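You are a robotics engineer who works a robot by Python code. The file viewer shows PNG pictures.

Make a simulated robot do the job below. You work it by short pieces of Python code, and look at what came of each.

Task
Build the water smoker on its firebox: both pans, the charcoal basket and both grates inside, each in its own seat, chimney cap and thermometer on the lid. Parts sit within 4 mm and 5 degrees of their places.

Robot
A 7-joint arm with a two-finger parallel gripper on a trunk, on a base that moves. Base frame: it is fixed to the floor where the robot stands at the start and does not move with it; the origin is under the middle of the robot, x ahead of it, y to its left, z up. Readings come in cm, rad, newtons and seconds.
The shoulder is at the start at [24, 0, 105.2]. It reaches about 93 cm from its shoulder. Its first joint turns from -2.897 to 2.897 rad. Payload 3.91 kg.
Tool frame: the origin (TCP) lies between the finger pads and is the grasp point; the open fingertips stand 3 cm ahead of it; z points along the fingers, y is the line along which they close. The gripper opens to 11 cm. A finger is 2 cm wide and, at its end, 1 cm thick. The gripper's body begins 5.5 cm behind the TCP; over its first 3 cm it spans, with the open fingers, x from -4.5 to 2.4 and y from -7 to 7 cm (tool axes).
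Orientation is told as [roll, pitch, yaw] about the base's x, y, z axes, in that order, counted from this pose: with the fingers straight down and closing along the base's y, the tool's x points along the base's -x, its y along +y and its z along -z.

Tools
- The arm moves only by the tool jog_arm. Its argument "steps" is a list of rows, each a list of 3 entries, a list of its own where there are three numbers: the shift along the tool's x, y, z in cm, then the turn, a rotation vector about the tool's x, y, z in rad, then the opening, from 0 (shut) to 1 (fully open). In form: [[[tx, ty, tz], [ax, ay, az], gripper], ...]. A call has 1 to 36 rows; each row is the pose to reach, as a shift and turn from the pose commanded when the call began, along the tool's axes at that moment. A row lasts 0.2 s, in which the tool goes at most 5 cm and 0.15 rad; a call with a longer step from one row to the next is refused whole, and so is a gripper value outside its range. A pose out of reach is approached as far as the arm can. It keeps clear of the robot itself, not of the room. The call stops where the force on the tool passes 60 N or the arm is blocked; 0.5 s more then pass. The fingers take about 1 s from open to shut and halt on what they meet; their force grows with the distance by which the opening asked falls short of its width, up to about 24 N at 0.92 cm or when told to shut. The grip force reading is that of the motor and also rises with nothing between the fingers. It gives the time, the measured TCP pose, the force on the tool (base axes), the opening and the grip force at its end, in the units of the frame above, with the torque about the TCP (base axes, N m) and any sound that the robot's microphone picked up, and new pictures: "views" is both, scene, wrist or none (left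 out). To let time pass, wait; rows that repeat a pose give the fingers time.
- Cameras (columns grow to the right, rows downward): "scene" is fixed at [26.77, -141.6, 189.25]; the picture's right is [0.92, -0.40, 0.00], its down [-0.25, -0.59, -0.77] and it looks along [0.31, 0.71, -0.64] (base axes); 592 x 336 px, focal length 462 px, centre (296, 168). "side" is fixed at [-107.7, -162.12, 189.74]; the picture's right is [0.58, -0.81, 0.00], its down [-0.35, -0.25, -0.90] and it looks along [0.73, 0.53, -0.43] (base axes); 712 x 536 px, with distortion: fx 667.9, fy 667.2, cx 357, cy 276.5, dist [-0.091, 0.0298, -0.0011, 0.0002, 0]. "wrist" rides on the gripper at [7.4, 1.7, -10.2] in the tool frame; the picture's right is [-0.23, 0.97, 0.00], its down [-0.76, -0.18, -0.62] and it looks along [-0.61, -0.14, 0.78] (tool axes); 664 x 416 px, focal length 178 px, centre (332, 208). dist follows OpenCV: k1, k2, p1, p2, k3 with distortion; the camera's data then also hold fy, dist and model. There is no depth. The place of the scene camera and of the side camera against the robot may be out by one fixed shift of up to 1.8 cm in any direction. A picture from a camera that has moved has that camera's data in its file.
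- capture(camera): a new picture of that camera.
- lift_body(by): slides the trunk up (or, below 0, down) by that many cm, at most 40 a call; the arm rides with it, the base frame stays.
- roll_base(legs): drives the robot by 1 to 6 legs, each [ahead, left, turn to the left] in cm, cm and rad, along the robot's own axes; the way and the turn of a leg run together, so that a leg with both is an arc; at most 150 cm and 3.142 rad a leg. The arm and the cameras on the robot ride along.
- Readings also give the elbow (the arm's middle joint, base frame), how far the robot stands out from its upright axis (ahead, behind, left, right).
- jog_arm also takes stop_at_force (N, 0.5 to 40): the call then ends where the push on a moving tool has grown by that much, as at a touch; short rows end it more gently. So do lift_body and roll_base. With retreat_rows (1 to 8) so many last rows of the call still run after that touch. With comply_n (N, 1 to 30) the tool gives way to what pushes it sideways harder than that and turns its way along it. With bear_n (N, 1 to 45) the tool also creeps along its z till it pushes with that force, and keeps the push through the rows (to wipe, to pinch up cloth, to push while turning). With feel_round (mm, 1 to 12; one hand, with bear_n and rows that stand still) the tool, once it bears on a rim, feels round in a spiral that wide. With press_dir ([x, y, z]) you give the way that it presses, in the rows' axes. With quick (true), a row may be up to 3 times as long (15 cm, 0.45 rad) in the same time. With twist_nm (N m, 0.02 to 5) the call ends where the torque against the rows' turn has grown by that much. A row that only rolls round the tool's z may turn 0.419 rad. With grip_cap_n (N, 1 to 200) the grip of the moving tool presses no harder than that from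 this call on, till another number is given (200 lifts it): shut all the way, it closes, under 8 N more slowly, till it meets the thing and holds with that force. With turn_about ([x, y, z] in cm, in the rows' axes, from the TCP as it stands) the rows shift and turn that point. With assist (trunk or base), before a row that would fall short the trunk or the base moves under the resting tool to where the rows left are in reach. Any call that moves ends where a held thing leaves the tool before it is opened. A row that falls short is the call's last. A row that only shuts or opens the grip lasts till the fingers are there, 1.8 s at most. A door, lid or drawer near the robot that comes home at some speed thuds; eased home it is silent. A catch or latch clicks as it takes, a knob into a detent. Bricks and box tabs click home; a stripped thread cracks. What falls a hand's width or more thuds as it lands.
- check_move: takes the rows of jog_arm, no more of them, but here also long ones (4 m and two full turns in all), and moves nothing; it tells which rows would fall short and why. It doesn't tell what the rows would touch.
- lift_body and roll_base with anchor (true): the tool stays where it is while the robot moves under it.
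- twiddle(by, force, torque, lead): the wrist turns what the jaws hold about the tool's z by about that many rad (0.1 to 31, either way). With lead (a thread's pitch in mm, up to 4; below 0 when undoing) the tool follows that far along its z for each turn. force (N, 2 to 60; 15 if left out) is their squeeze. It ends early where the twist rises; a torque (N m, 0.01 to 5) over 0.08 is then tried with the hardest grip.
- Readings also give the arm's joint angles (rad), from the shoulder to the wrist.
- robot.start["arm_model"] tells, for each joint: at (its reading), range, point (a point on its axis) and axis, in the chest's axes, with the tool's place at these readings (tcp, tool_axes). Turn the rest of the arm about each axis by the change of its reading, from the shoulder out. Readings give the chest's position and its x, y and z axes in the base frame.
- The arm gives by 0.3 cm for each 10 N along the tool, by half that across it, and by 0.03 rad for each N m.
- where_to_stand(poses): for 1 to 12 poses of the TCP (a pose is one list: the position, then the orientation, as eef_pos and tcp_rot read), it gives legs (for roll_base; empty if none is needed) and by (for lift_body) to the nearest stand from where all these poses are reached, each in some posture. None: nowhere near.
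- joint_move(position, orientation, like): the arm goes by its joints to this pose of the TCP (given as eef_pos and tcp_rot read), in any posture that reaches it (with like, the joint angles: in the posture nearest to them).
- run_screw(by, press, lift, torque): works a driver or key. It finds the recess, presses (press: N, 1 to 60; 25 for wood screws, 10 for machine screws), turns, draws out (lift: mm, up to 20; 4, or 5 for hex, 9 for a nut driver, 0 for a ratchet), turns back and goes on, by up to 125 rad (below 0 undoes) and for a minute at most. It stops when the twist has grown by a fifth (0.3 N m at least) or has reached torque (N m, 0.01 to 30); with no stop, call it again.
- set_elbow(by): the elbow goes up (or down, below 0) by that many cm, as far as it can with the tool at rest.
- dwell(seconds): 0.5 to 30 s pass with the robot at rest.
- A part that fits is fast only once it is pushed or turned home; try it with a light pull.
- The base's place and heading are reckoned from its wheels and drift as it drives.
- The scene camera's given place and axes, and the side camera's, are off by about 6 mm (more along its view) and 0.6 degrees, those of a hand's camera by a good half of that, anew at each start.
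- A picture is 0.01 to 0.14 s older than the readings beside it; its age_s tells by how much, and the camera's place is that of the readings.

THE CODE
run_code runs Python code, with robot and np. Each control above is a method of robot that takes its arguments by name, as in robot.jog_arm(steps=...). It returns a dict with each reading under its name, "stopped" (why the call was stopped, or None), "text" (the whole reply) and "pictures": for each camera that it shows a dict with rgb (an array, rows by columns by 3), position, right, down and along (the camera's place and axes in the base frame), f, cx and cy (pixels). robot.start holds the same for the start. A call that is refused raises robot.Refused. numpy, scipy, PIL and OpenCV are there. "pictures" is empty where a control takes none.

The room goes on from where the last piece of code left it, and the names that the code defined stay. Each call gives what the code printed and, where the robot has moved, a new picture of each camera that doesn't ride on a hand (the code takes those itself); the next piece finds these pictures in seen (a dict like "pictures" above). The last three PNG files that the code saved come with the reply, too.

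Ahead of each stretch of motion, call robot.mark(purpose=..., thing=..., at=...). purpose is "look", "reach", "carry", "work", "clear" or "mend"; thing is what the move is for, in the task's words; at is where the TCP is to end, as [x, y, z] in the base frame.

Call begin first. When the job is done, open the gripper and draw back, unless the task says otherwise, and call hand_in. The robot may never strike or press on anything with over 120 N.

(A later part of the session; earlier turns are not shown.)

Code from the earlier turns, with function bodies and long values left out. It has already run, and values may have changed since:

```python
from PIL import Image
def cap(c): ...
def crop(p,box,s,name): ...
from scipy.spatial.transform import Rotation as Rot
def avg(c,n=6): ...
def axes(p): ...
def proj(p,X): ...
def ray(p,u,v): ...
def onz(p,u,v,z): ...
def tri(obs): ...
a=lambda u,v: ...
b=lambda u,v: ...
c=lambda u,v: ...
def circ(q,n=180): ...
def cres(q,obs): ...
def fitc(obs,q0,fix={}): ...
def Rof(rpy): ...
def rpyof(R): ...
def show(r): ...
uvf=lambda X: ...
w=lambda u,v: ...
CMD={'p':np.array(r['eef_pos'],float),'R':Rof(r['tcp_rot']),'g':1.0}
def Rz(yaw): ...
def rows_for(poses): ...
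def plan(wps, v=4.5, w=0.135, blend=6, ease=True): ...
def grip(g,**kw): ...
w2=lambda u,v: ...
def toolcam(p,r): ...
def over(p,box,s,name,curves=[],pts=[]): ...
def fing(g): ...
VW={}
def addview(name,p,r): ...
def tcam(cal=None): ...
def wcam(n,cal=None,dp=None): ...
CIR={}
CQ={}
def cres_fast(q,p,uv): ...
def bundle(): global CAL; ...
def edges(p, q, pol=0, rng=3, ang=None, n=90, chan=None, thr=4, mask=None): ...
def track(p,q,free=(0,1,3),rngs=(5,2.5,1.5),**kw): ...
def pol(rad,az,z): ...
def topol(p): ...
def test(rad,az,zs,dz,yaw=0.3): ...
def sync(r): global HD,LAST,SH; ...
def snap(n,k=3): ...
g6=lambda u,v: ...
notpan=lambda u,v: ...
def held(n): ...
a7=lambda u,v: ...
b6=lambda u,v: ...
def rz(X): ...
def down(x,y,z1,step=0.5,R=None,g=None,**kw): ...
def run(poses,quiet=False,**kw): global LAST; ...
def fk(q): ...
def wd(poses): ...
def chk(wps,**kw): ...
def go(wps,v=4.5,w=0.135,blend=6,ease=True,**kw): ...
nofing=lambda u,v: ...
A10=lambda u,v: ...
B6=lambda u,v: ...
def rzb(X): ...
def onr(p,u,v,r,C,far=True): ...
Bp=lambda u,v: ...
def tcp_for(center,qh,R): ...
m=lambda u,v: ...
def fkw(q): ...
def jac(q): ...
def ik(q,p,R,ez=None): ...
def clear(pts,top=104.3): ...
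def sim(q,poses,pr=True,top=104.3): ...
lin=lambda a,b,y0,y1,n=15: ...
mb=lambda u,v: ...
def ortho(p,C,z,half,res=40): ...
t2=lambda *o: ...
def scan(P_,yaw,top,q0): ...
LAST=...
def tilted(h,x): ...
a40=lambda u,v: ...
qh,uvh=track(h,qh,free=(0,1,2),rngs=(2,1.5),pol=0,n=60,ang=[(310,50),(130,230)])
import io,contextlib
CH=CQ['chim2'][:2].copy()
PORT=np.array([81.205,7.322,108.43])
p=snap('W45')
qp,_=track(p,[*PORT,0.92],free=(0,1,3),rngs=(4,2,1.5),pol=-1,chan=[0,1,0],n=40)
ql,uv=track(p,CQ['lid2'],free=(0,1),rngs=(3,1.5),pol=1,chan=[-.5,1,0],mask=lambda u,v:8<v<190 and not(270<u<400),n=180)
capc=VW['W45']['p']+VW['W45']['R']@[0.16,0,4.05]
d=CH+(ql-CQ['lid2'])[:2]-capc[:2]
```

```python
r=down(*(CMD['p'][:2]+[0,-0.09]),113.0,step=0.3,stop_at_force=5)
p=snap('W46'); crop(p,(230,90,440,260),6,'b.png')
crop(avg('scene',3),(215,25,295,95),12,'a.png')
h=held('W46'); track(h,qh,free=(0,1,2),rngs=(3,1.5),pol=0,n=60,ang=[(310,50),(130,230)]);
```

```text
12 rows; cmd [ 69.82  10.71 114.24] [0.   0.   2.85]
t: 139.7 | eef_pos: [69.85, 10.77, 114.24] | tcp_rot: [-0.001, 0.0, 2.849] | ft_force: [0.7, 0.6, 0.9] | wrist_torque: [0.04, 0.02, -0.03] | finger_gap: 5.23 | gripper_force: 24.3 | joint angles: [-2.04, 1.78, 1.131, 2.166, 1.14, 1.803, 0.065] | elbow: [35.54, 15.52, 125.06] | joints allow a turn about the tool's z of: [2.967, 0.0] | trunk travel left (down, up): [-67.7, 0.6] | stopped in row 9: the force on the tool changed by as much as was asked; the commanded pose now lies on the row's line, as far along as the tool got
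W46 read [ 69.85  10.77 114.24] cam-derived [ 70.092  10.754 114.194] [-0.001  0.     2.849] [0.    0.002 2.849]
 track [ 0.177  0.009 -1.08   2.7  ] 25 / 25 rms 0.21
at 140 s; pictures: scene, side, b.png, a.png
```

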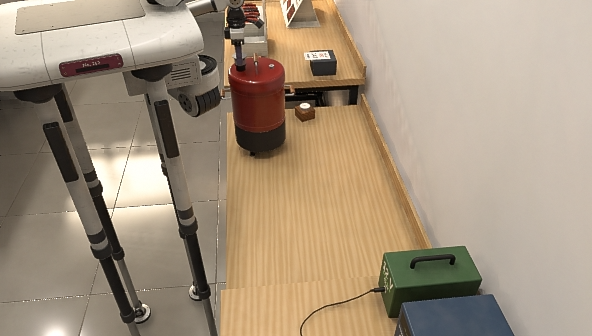

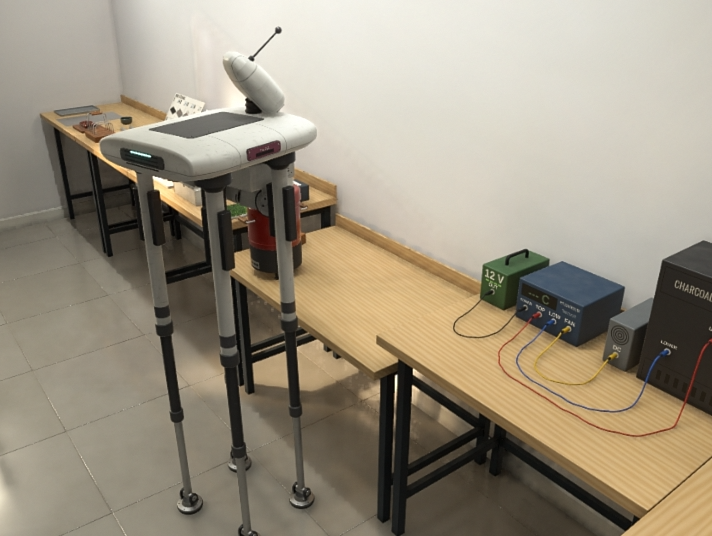

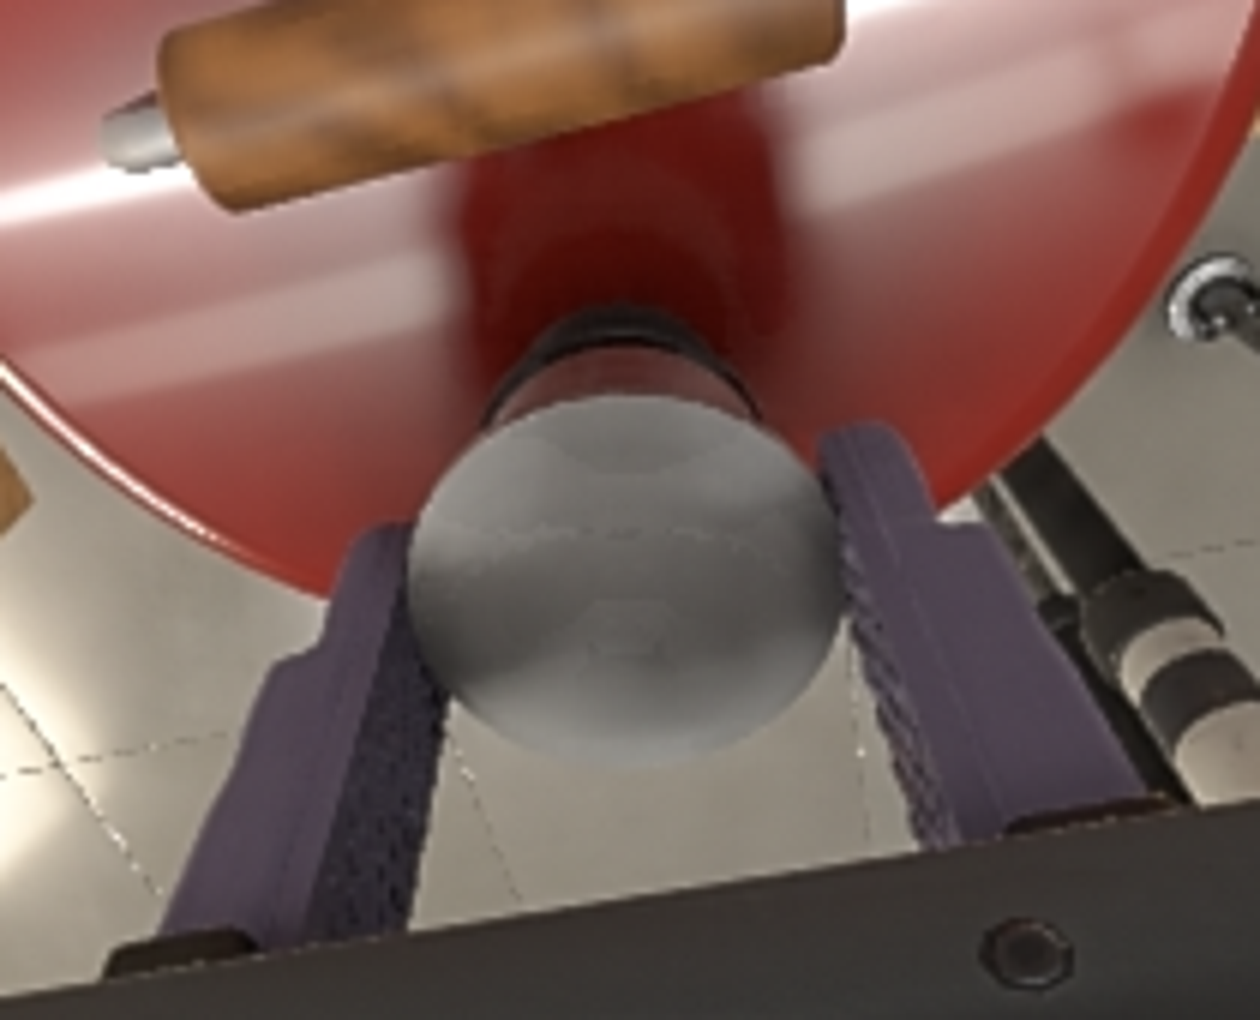

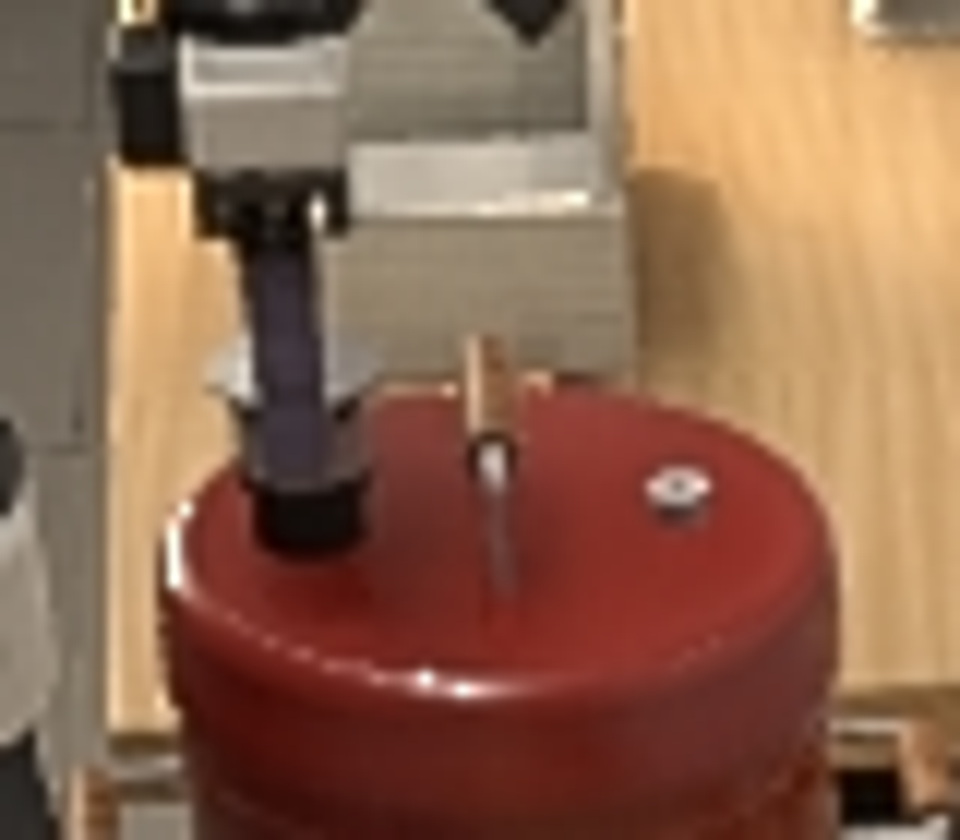

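```python
for uv in [(960,182),(850,232),(797,330)]: print('collar top',onr(*a40(*uv),1.72,CH,False))
robot.mark(purpose='work',thing='chimney cap',at=[*CMD['p'][:2],114])
r=run([(CMD['p'].copy(),CMD['R'],0)]*4,bear_n=15)
p=snap('W47'); crop(p,(230,90,440,260),6,'b.png')
h=held('W47'); track(h,qh,free=(0,1,2),rngs=(3,1.5),pol=0,n=60,ang=[(310,50),(130,230)]);
```

```text
collar top [ 69.131   9.361 109.51 ]
collar top [ 70.569   9.184 109.653]
collar top [ 71.626  10.154 109.583]
4 rows; cmd [ 69.82  10.71 114.24] [0.   0.   2.85]
t: 140.7 | eef_pos: [69.84, 10.68, 114.12] | tcp_rot: [-0.003, 0.002, 2.848] | ft_force: [1.4, 0.3, 14.2] | mean force: [0.57, 0.13, 9.75] | wrist_torque: [0.04, -0.03, -0.05] | finger_gap: 5.23 | gripper_force: 23.4 | joint angles: [-2.04, 1.777, 1.133, 2.169, 1.147, 1.798, 0.065] | elbow: [35.5, 15.54, 124.97] | joints allow a turn about the tool's z of: [2.967, 0.0] | trunk travel left (down, up): [-67.7, 0.6] | heard: snap
W47 read [ 69.84  10.68 114.12] cam-derived [ 69.957  10.822 114.114] [-0.003  0.002  2.848] [-0.001  0.003  2.85 ]
 track [ 0.191  0.005 -1.062  2.7  ] 25 / 25 rms 0.18
at 141 s; pictures: scene, side, b.png
```

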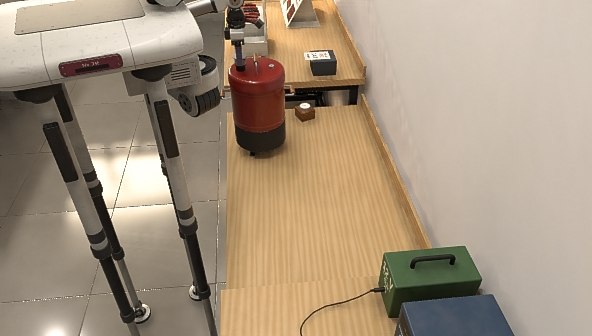

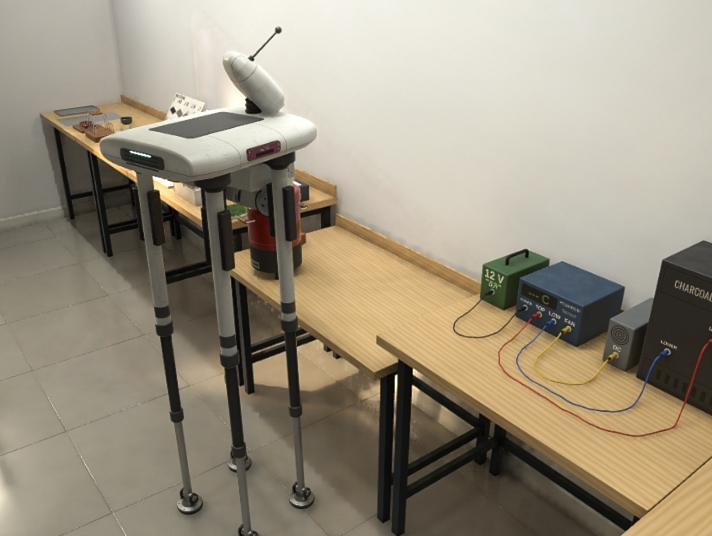

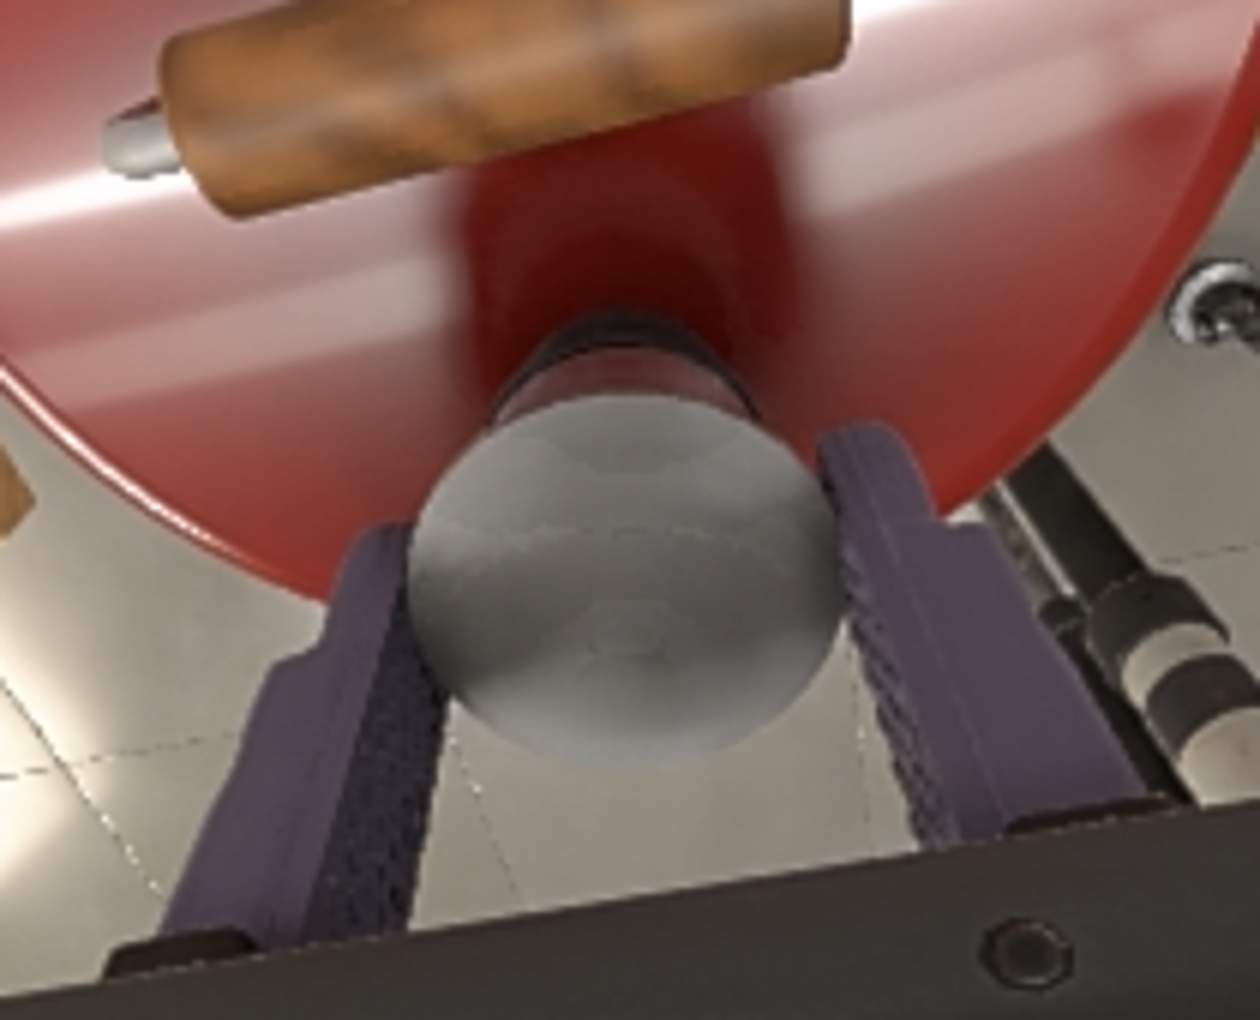

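```python
CMD['p']=CMD['p']+[0,0,-0.55]
r=run([(CMD['p']+[0,0,dz],CMD['R'],0) for dz in(0.3,0.6,0.6,0.6)])
```

```text
4 rows; cmd [ 69.82  10.71 114.29] [0.   0.   2.85]
t: 141.5 | eef_pos: [69.76, 10.68, 114.13] | tcp_rot: [-0.003, 0.002, 2.847] | ft_force: [1.7, -0.8, -3.6] | mean force: [1.18, -0.7, -1.7] | wrist_torque: [0.03, -0.08, -0.03] | finger_gap: 5.23 | gripper_force: 24.3 | joint angles: [-2.044, 1.777, 1.131, 2.169, 1.143, 1.801, 0.066] | elbow: [35.16, 15.37, 124.75] | joints allow a turn about the tool's z of: [2.967, 0.0] | trunk travel left (down, up): [-67.7, 0.6]
at 142 s; pictures: scene, side
```

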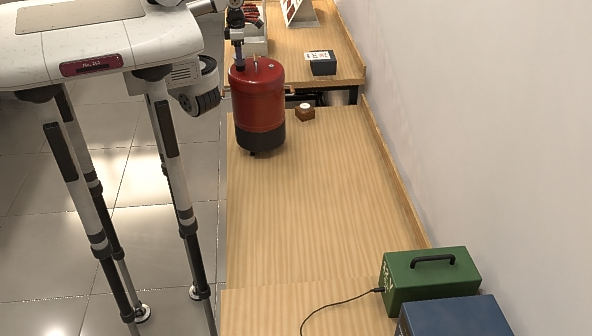

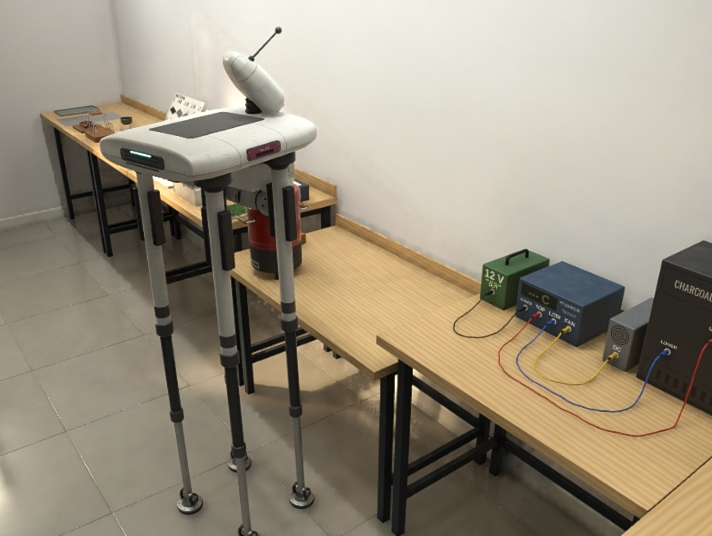

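```python
c6,c22,c31,c33,c44=[wcam(n) for n in('W6','W22','W31','W33','W44')]
X,e=tri([(c6,463,213),(c31,150,288.5),(c44,176,3)]); print(X,e)
TH=X[:2]
o=np.concatenate([ortho(c_,TH,X[2],5,res=45) for c_ in(c6,c22,c44)],1); Image.fromarray(o).save('a.png')
# edge of the next bench on the left
X2,e=tri([(c22,470/2,418/2),(c44,449/2,369/2),(wcam('W35'),1150/2,472/2)]); print(X2,e)
for c_,u,v in[(c22,175,2),(c22,470,418),(c44,200,2),(c44,449,369)]: print([uvf(onz(c_,u/2,v/2,z)) for z in(84,86,88)])
for c_,u,v in[(c6,1326,200),(c6,1045,502),(wcam('W7'),1326,250),(wcam('W7'),1062,505)]: print([uvf(onz(c_,u/2,v/2,z)) for z in(84,86,88)])
print(uvf(TH))
```

```text
[101.62  21.85  77.4 ] [array([ 1.8, -0.4]), array([ 2.1, -0.6]), array([-1.7, -3.6])]
[68.83 43.04 81.94] [array([ 2.3, -0.4]), array([2.1, 0.2]), array([-2.9,  5.2])]
[array([90.598, 60.589]), array([89.842, 58.903]), array([89.086, 57.218])]
[array([54.009, 60.678]), array([55.281, 58.987]), array([56.552, 57.297])]
[array([90.811, 60.426]), array([90.075, 58.837]), array([89.34 , 57.247])]
[array([53.809, 60.695]), array([54.683, 59.094]), array([55.557, 57.493])]
[array([67.406, 55.467]), array([67.741, 52.257]), array([68.077, 49.048])]
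[array([93.17 , 62.173]), array([91.264, 58.379]), array([89.358, 54.586])]
[array([58.077, 59.916]), array([58.596, 56.396]), array([59.116, 52.877])]
[array([76.115, 65.877]), array([74.598, 61.685]), array([73.082, 57.492])]
[90.346 51.396]
at 142 s; pictures: a.png
```

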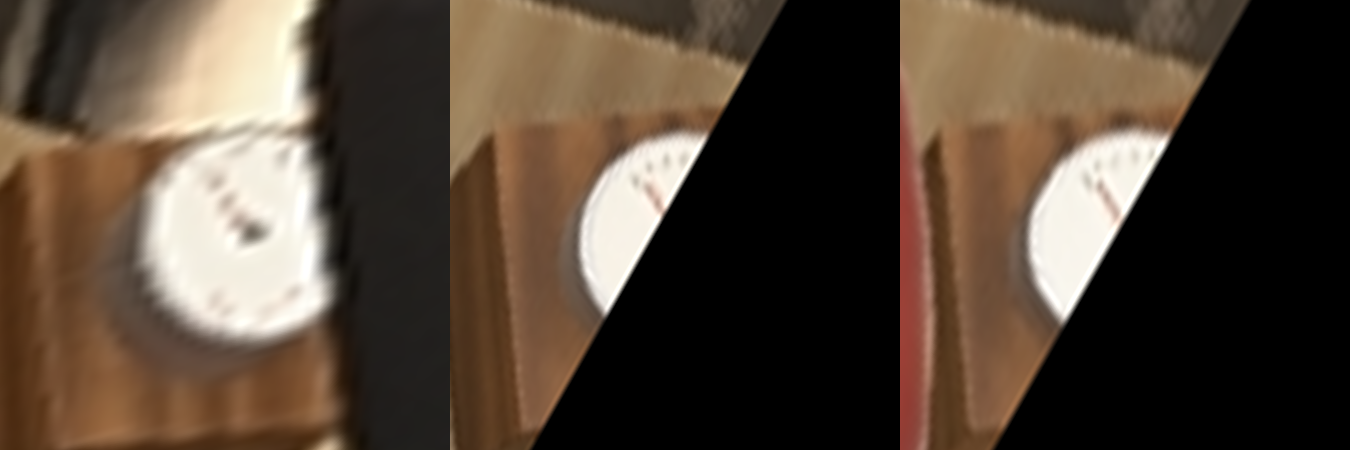

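```python
TH=np.array([102.0,21.75]); sh=np.array([0.2,24.0,0])
M=np.array([*TH,119])-sh
w1=[([*CMD['p'][:2],121],2.8,.64),(M,3.1,.64)]
w2=[(np.array([*TH,79.5])-sh,3.25,.6)]
w3=[(np.array([*TH,119])-sh,3.1,0),(np.array([*PORT[:2],119])-sh,2.85,0),(np.array([*PORT[:2],111])-sh,2.85,0)]
print(robot.check_move(steps=rows_for([(np.array(a_,float),Rz(b_),g) for a_,b_,g in w1+w2+w3]))['text'])
q1=sim(LAST['joint angles'],plan(w1,blend=4),False); pts=fkw(q1)[0]; print(q1,pts[3])
for t in np.linspace(0,1,5): print(t,clear(pts+sh*t,114.6),clear(pts+sh*t,107.5))
q2=sim(q1,lin(M,w2[0][0],3.1,3.25),False)
for ez in(107,112,117):
    q3=ik(q2,w2[0][0],Rz(3.25),ez); pts=fkw(q3)[0]+sh; print(pts[3],clear(pts,107.5))
```

```text
every row is in reach
[-1.029  2.044  1.514  1.361  1.115  1.715 -0.346] [ 67.83    8.201 132.779]
0.0 14.326222818019597 20.55360123826515
0.25 12.97720283125612 19.10188212659289
0.5 12.241678255910296 18.060880072566096
0.75 12.29685049790104 17.582199885541897
1.0 13.299118250493585 17.78555292143412
[ 69.069  34.976 107.   ] 10.85504194259152
[ 70.565  35.023 112.   ] 11.273482721478077
[ 72.422  33.771 117.   ] 11.263943456540972
at 142 s; pictures: scene, side
```

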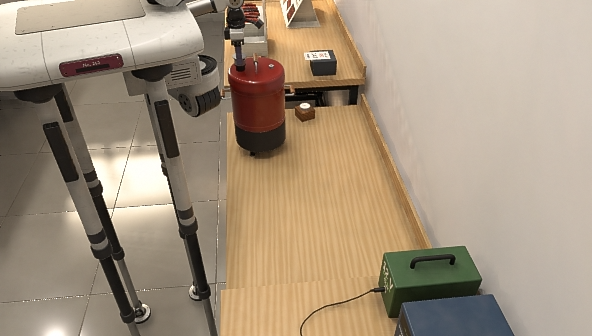

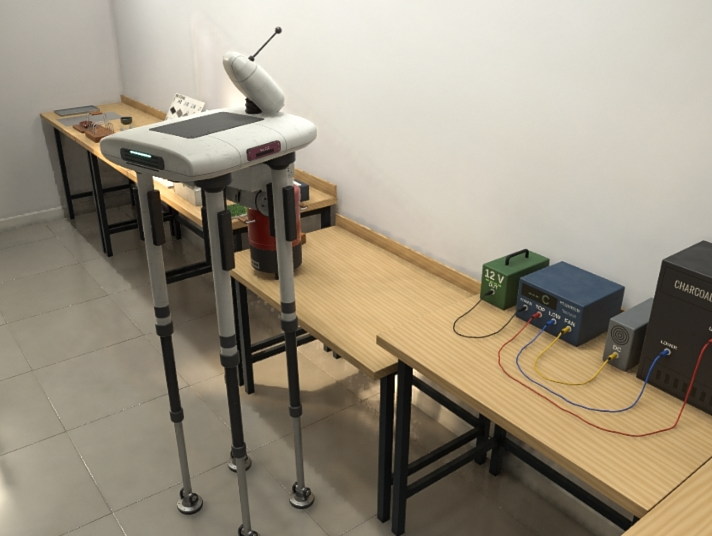

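```python
robot.mark(purpose='clear',thing='chimney cap',at=[*CMD['p'][:2],120])
grip(0.64,quiet=True); p48=snap('W48')
robot.mark(purpose='reach',thing='thermometer',at=[*TH,79.6])
r=go(w1,blend=4)
pts=fkw(r['joint angles'])[0]; cl=min(clear(pts+sh*t,114.6) for t in np.linspace(0,1,9)); print(cl)
assert cl>8.5
r=robot.roll_base(legs=[[0,24,0]]); show(r); sync(r)
p=snap('W49'); crop(p,(0,0,664,416),2,'b.png'); crop(p48,(230,90,440,260),5,'a.png')
```

```text
W48 read [ 69.69  10.67 114.23] cam-derived [ 69.95   10.739 114.132] [-0.003  0.002  2.847] [-0.     0.003  2.846]
11 every row is in reach wrist dist 40.8 60.4
11 rows; cmd [101.8   -2.25 119.  ] [0.  0.  3.1]
t: 144.9 | eef_pos: [101.77, -2.38, 118.72] | tcp_rot: [0.004, -0.005, 3.097] | ft_force: [-0.2, 0.6, 0.9] | wrist_torque: [0.0, 0.02, -0.01] | finger_gap: 7.03 | gripper_force: 0.1 | joint angles: [-1.023, 1.993, 1.456, 1.367, 1.168, 1.758, -0.37] | elbow: [68.27, 9.02, 131.4] | joints allow a turn about the tool's z of: [3.316, -2.618] | trunk travel left (down, up): [-67.7, 0.6]
11.523649282798187
{'stopped': None, 't': 147.3, 'eef_pos': [101.9, 21.94, 118.76], 'tcp_rot': [0.005, 0.001, 3.094], 'ft_force': [0.2, 0.2, 0.7], 'wrist_torque': [-0.01, 0.02, 0.05], 'finger_gap': 7.03, 'gripper_force': 0.0, 'joint angles': [-1.025, 1.993, 1.454, 1.37, 1.169, 1.756, -0.368], 'elbow': [68.35, 32.74, 131.26], 'trunk travel left (down, up)': [-67.7, 0.6], 'robot x, y, heading': [24.01, 7.31, -0.003], 'chest position': [38.29, 7.51, 116.15]}
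W49 read [101.9   21.94 118.76] cam-derived [101.901  21.992 118.879] [0.005 0.001 3.094] [0.007 0.001 3.094]
at 147 s; pictures: scene, side, b.png, a.png
```

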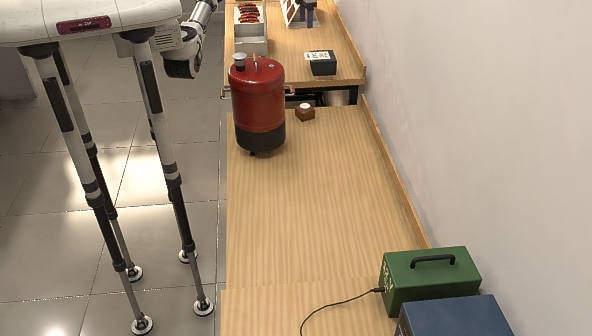

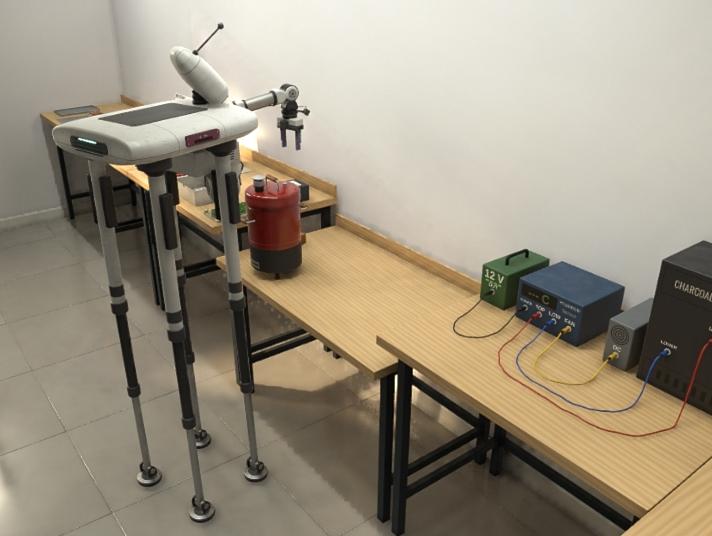

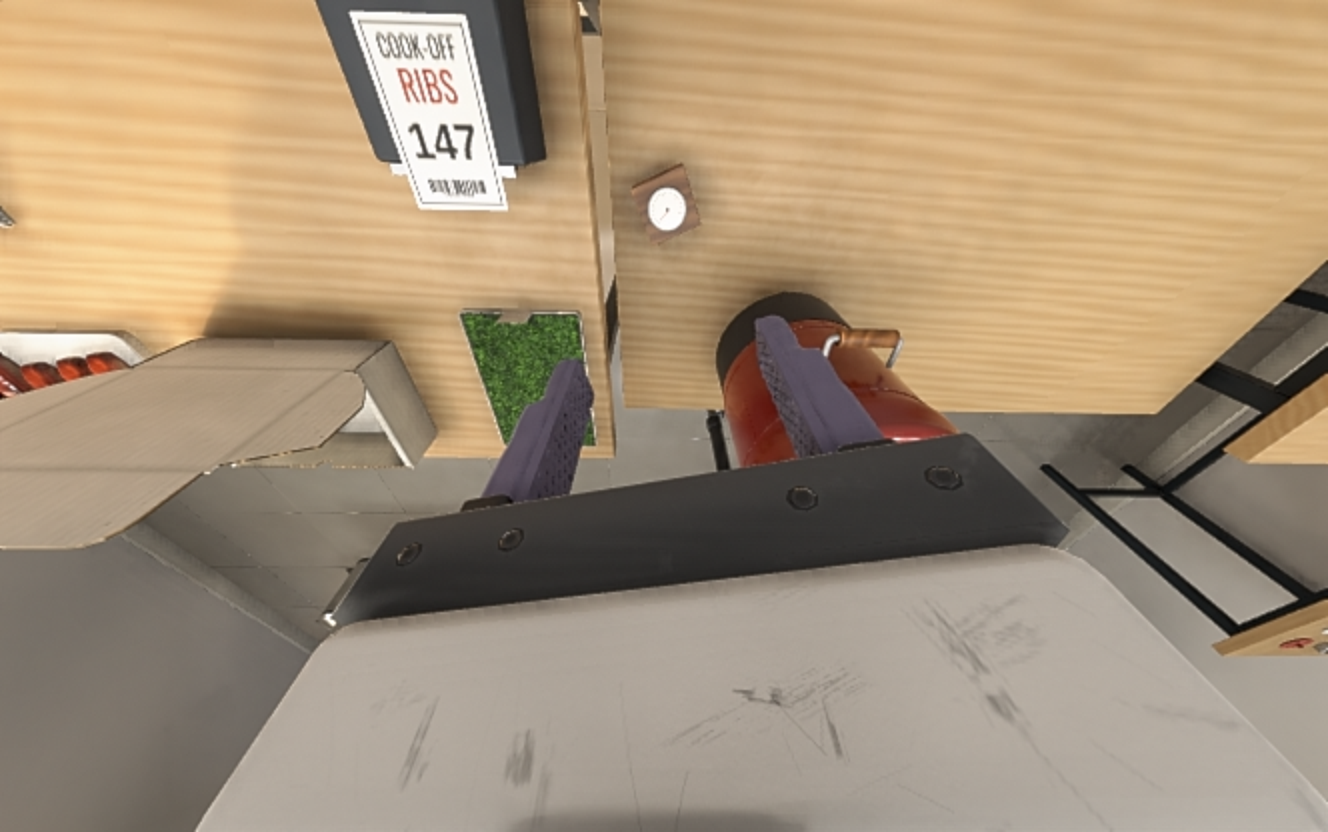

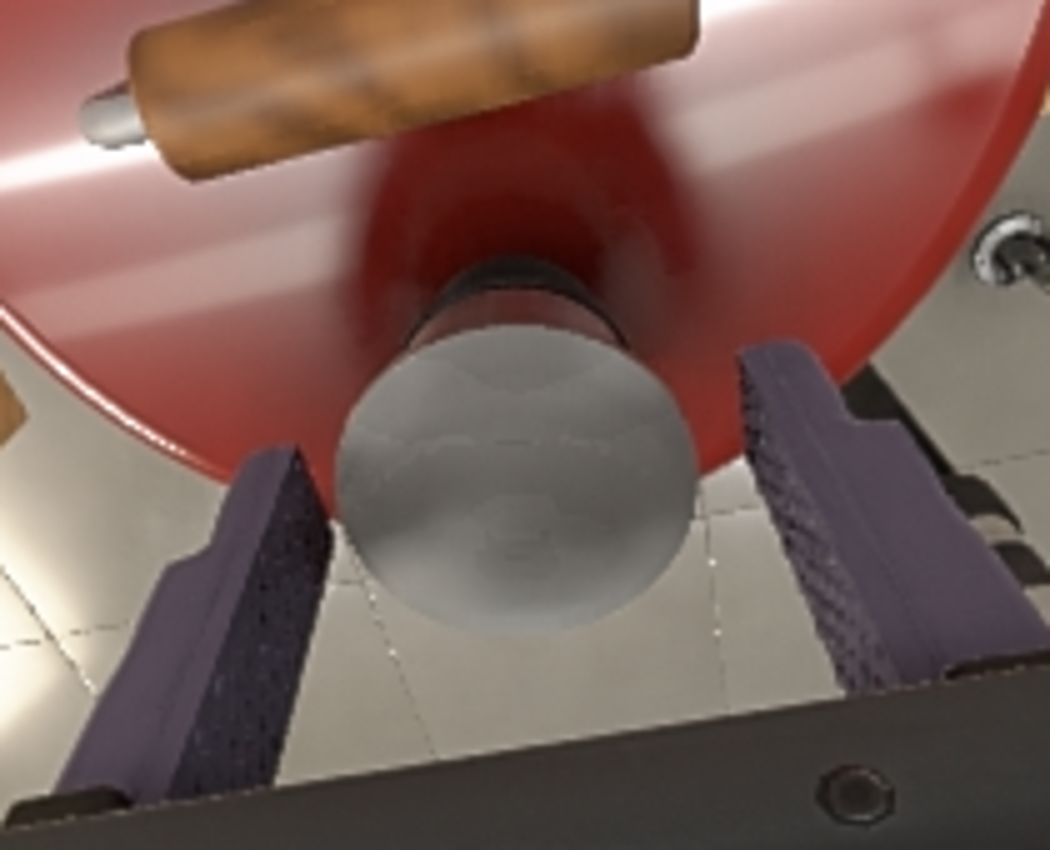

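```python
qt,uv49=track(p,[*onz(p,333.4,105,77.6)[:2],77.6,2.4],rngs=(2,1.5),pol=-1,chan=[0,0,1],n=40)
r=go([([*qt[:2],86],3.22,.6)]); print(clear(fkw(r['joint angles'])[0],107.5))
p=snap('W50'); crop(p,(0,0,664,416),2,'b.png'); crop(p,(285,90,385,190),10,'a.png')
```

```text
track [101.648  21.414  77.6     2.345] 40 / 40 rms 0.07
10 every row is in reach wrist dist 55.3 59.5
10 rows; cmd [101.648  21.414  86.   ] [ 0.     0.    -3.063]
t: 149.7 | eef_pos: [101.77, 21.07, 85.74] | tcp_rot: [0.007, -0.006, -3.068] | ft_force: [0.0, 0.0, -0.9] | wrist_torque: [0.03, -0.03, -0.02] | finger_gap: 6.75 | gripper_force: 0.0 | joint angles: [-1.021, 1.595, 1.848, 1.557, 1.534, 1.295, -0.609] | elbow: [70.5, 35.98, 116.08] | joints allow a turn about the tool's z of: [3.491, -2.443] | trunk travel left (down, up): [-67.7, 0.6]
12.183427404115095
W50 read [101.77  21.07  85.74] cam-derived [101.959  21.184  85.74 ] [ 0.007 -0.006 -3.068] [ 0.006 -0.003 -3.067]
at 150 s; pictures: scene, side, b.png, a.png
```

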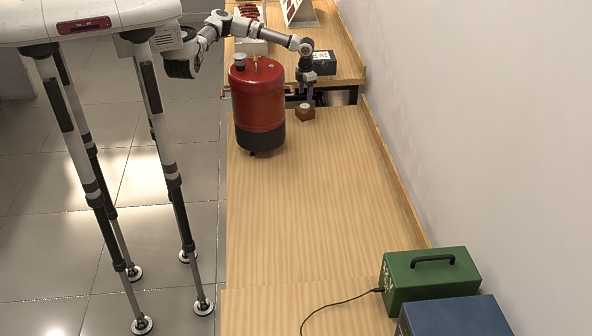

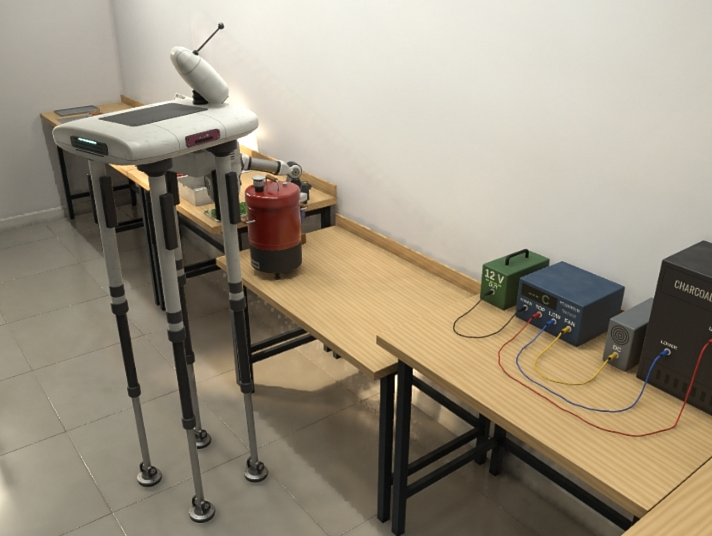

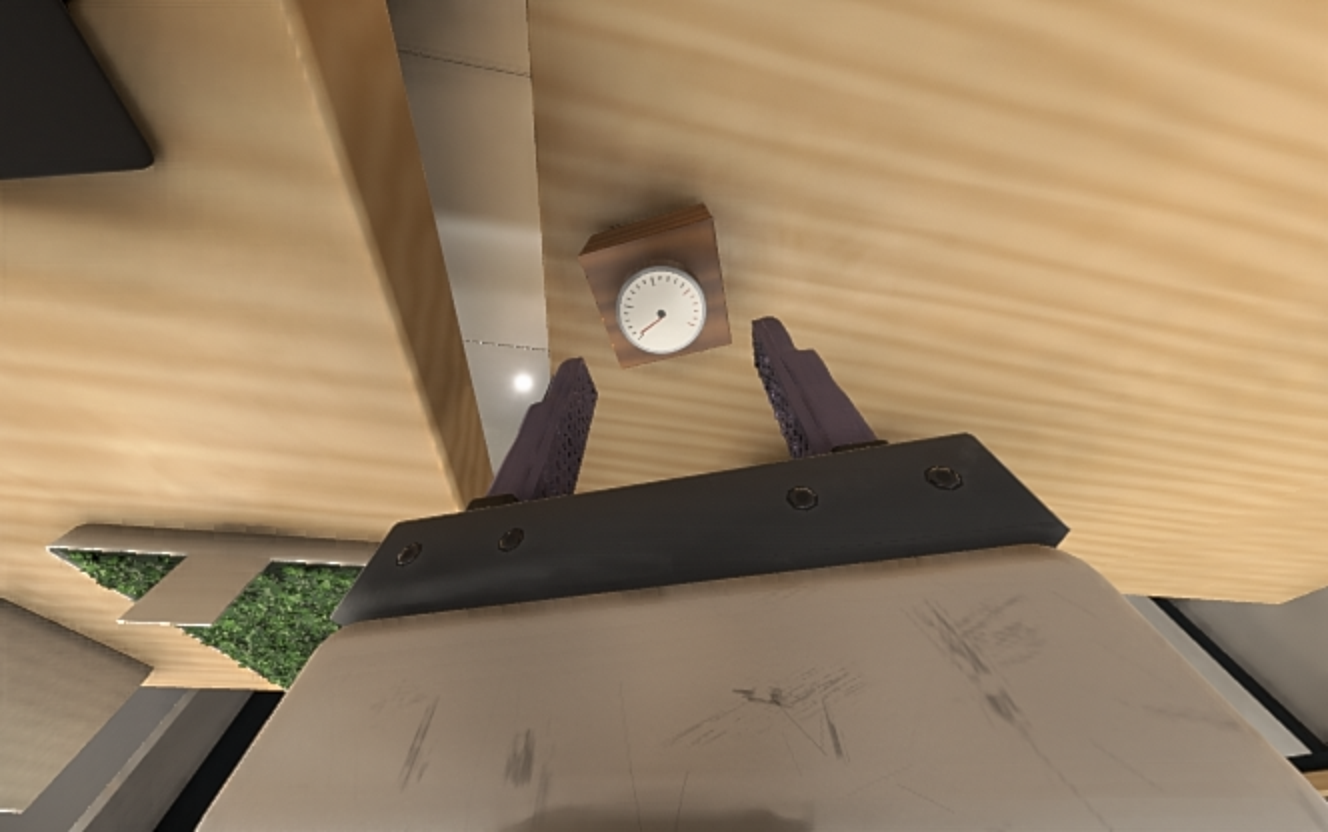

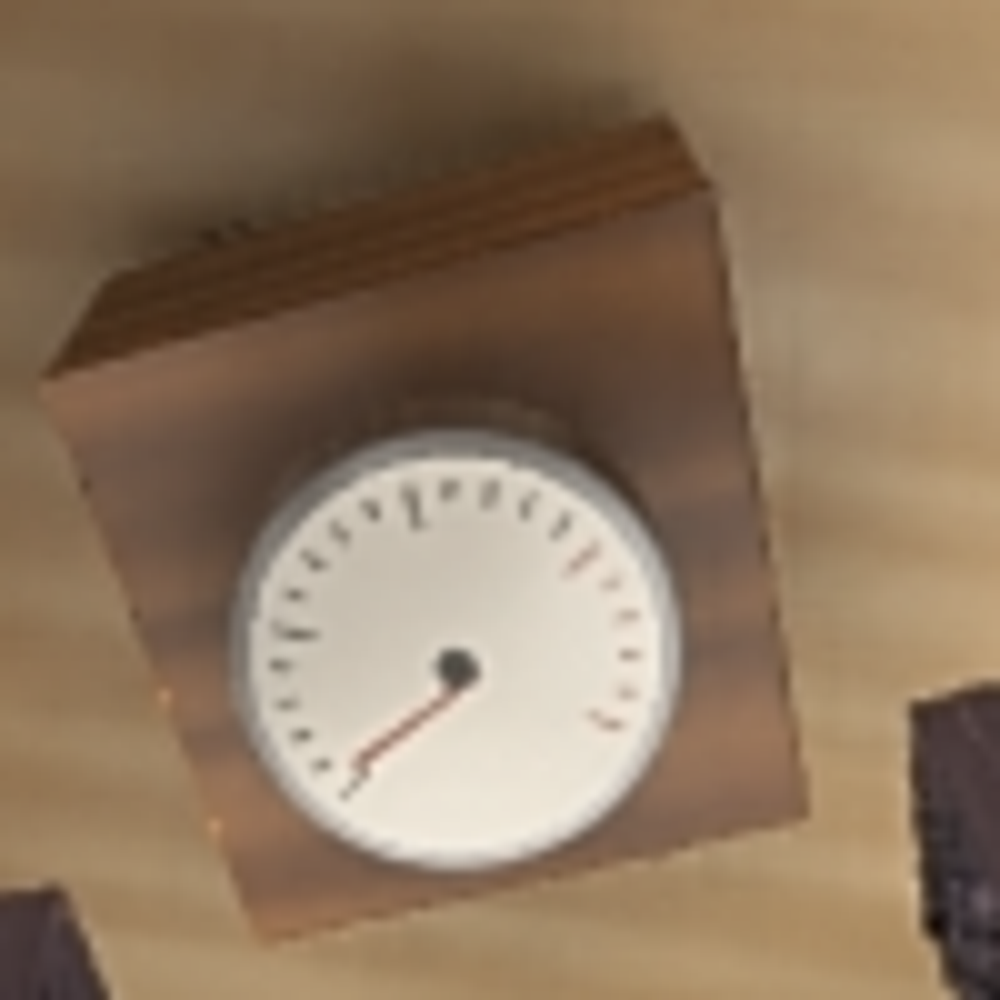

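```python
a50=lambda u,v:(p,285+u/10,90+v/10)
for (ub,vb),(ut,vt) in[((668,115),(716,187)),((103,280),(42,380))]:
    Bt=onz(*a50(ub,vb),72.05); d=ray(*a50(ut,vt)); s_=((Bt-p['position'])[:2]@d[:2])/(d[:2]@d[:2]); print(Bt,p['position']+s_*d)
for z in(76,76.3,76.6): 
    C=np.array([onz(*a50(*uv),z) for uv in[(716,187),(42,380),(262,945),(808,815)]]); print('block',z,C.mean(0),np.linalg.norm(C[0]-C[1]))
for z in(77.3,77.6,77.9): print('hub',onz(*a50(458,666),z))
print(tri([a50(458,666),(wcam('W49'),333.6,105.2)]))
# side view of dial (older frame)
c32=wcam('W32'); b32=lambda u,v:(c32,40+u/6,215+v/6)
X,e=tri([(wcam('W6'),463,213),(wcam('W31'),150,288.5)]); print(X,e)
print('dial side',onr(*b32(345,783),2.4,X[:2],False),onr(*b32(385,724),2.4,X[:2],False))
```

```text
[105.658  18.295  72.05 ] [105.668  18.278  76.531]
[104.976  25.208  72.05 ] [104.953  25.188  76.406]
block 76 [101.714  21.404  76.   ] 7.103885581200775
block 76.3 [101.828  21.388  76.3  ] 6.996008236354902
block 76.6 [101.942  21.372  76.6  ] 6.888130891509025
hub [101.658  21.414  77.3  ]
hub [101.781  21.397  77.6  ]
hub [101.904  21.379  77.9  ]
(array([101.48,  21.44,  76.86]), [array([-0.,  0.]), array([ 0., -0.])])
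[101.77  21.53  77.56] [array([0.5, 0.7]), array([ 1.2, -0.6])]
dial side [102.644  19.295  77.708] [102.802  19.363  76.466]
at 150 s; pictures: none, as the robot has not moved
```

```python
CMD['p']=VW['W50']['p'].copy(); CMD['R']=Rof([0.006,-0.004,3.216])
r=go([([101.84,21.39,79.62],3.22,.55)],v=2.2)
p=snap('W51'); crop(p,(240,110,430,250),6,'a.png')
qd,_=track(p,[101.84,21.39,77.7,2.2],free=(0,1,3),rngs=(5,2,1.5),pol=-1,chan=[1,0,0],n=60)
```

```text
5 every row is in reach wrist dist 56.4 57.6
5 rows; cmd [101.84  21.39  79.62] [ 0.     0.    -3.063]
t: 151.2 | eef_pos: [101.75, 21.41, 79.79] | tcp_rot: [-0.003, 0.008, -3.063] | ft_force: [-0.3, -0.1, 0.0] | wrist_torque: [0.01, 0.02, -0.02] | finger_gap: 6.15 | gripper_force: 0.1 | joint angles: [-1.0, 1.515, 1.923, 1.508, 1.613, 1.211, -0.613] | elbow: [70.78, 35.51, 113.19] | joints allow a turn about the tool's z of: [3.491, -2.443] | trunk travel left (down, up): [-67.7, 0.6]
W51 read [101.75  21.41  79.79] cam-derived [101.839  21.465  79.718] [-0.003  0.008 -3.063] [-0.002  0.01  -3.062]
 track [101.695  21.394  77.7     2.253] 49 / 57 rms 0.34
at 151 s; pictures: scene, side, a.png
```

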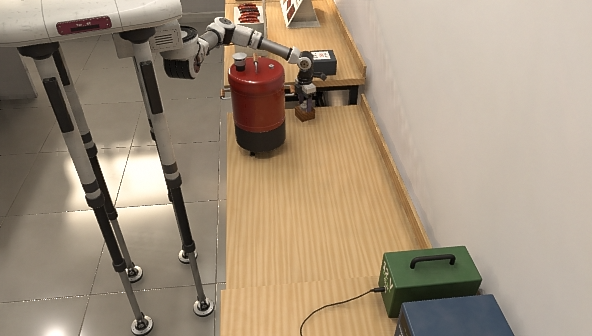

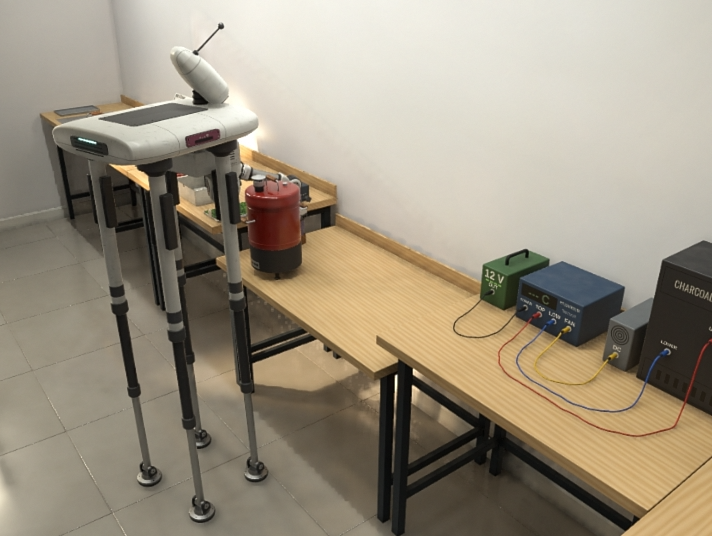

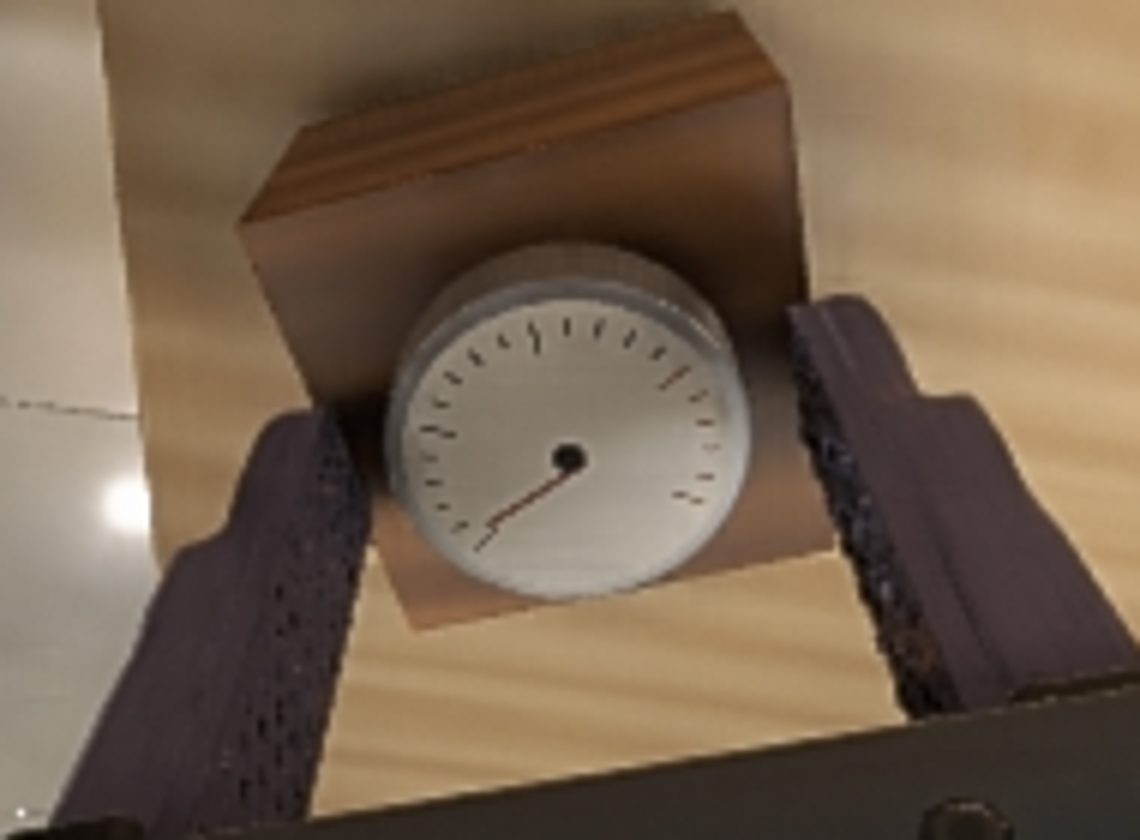

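```python
r=grip(0); p52=snap('W52')
print(tri([(wcam('W50'),285+45.8,90+66.6),(wcam('W51'),240+569/6,110+457/6)]))
P2=PORT+[-0.15,-0.35,0]
robot.mark(purpose='carry',thing='thermometer',at=[*P2[:2],111.8])
Rl=lambda y:Rot.from_rotvec([0.002,-0.004,0]).as_matrix()@Rz(y)
r=go([([*CMD['p'][:2],93],3.22,0),([97,18,121],Rl(3.0),0),([P2[0]+2.5,P2[1]+1,120.5],Rl(2.85),0)],v=4,blend=5)
p=snap('W53'); crop(p,(0,0,664,416),2,'b.png')
S3,D3=avg('scene',6),avg('side',6)
crop(S3,(235,5,325,130),8,'a.png'); crop(D3,(240,140,320,220),12,'c.png')
```

```text
1 rows; cmd [101.84  21.39  79.62] [ 0.     0.    -3.063]
t: 152.5 | eef_pos: [101.76, 21.39, 79.82] | tcp_rot: [-0.003, 0.008, -3.063] | ft_force: [0.0, -0.3, 0.6] | mean force: [0.09, 0.13, 0.02] | wrist_torque: [0.04, 0.0, 0.03] | finger_gap: 4.61 | gripper_force: 23.9 | joint angles: [-1.0, 1.517, 1.923, 1.51, 1.613, 1.211, -0.614] | elbow: [70.69, 35.34, 112.97] | joints allow a turn about the tool's z of: [3.491, -2.443] | trunk travel left (down, up): [-67.7, 0.6]
W52 read [101.76  21.39  79.82] cam-derived [101.839  21.437  79.748] [-0.003  0.008 -3.063] [-0.002  0.01  -3.062]
(array([101.91,  21.4 ,  77.9 ]), [array([-0.2,  0. ]), array([ 0.3, -0. ])])
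17 every row is in reach wrist dist 43.1 57.2
17 rows; cmd [ 83.555   7.972 120.5  ] [-0.003  0.003  2.85 ]
t: 156.4 | eef_pos: [83.2, 7.97, 120.52] | tcp_rot: [-0.001, 0.004, 2.854] | ft_force: [0.5, -0.3, -0.3] | wrist_torque: [0.0, -0.03, 0.02] | finger_gap: 4.61 | gripper_force: 23.6 | joint angles: [-1.237, 2.012, 1.086, 2.073, 0.949, 1.733, -0.719] | elbow: [61.98, 36.16, 133.27] | joints allow a turn about the tool's z of: [3.84, -0.175] | trunk travel left (down, up): [-67.7, 0.6]
W53 read [ 83.2    7.97 120.52] cam-derived [ 83.277   8.099 120.504] [-0.001  0.004  2.854] [0.001 0.005 2.854]
at 156 s; pictures: scene, side, b.png, a.png, c.png
```

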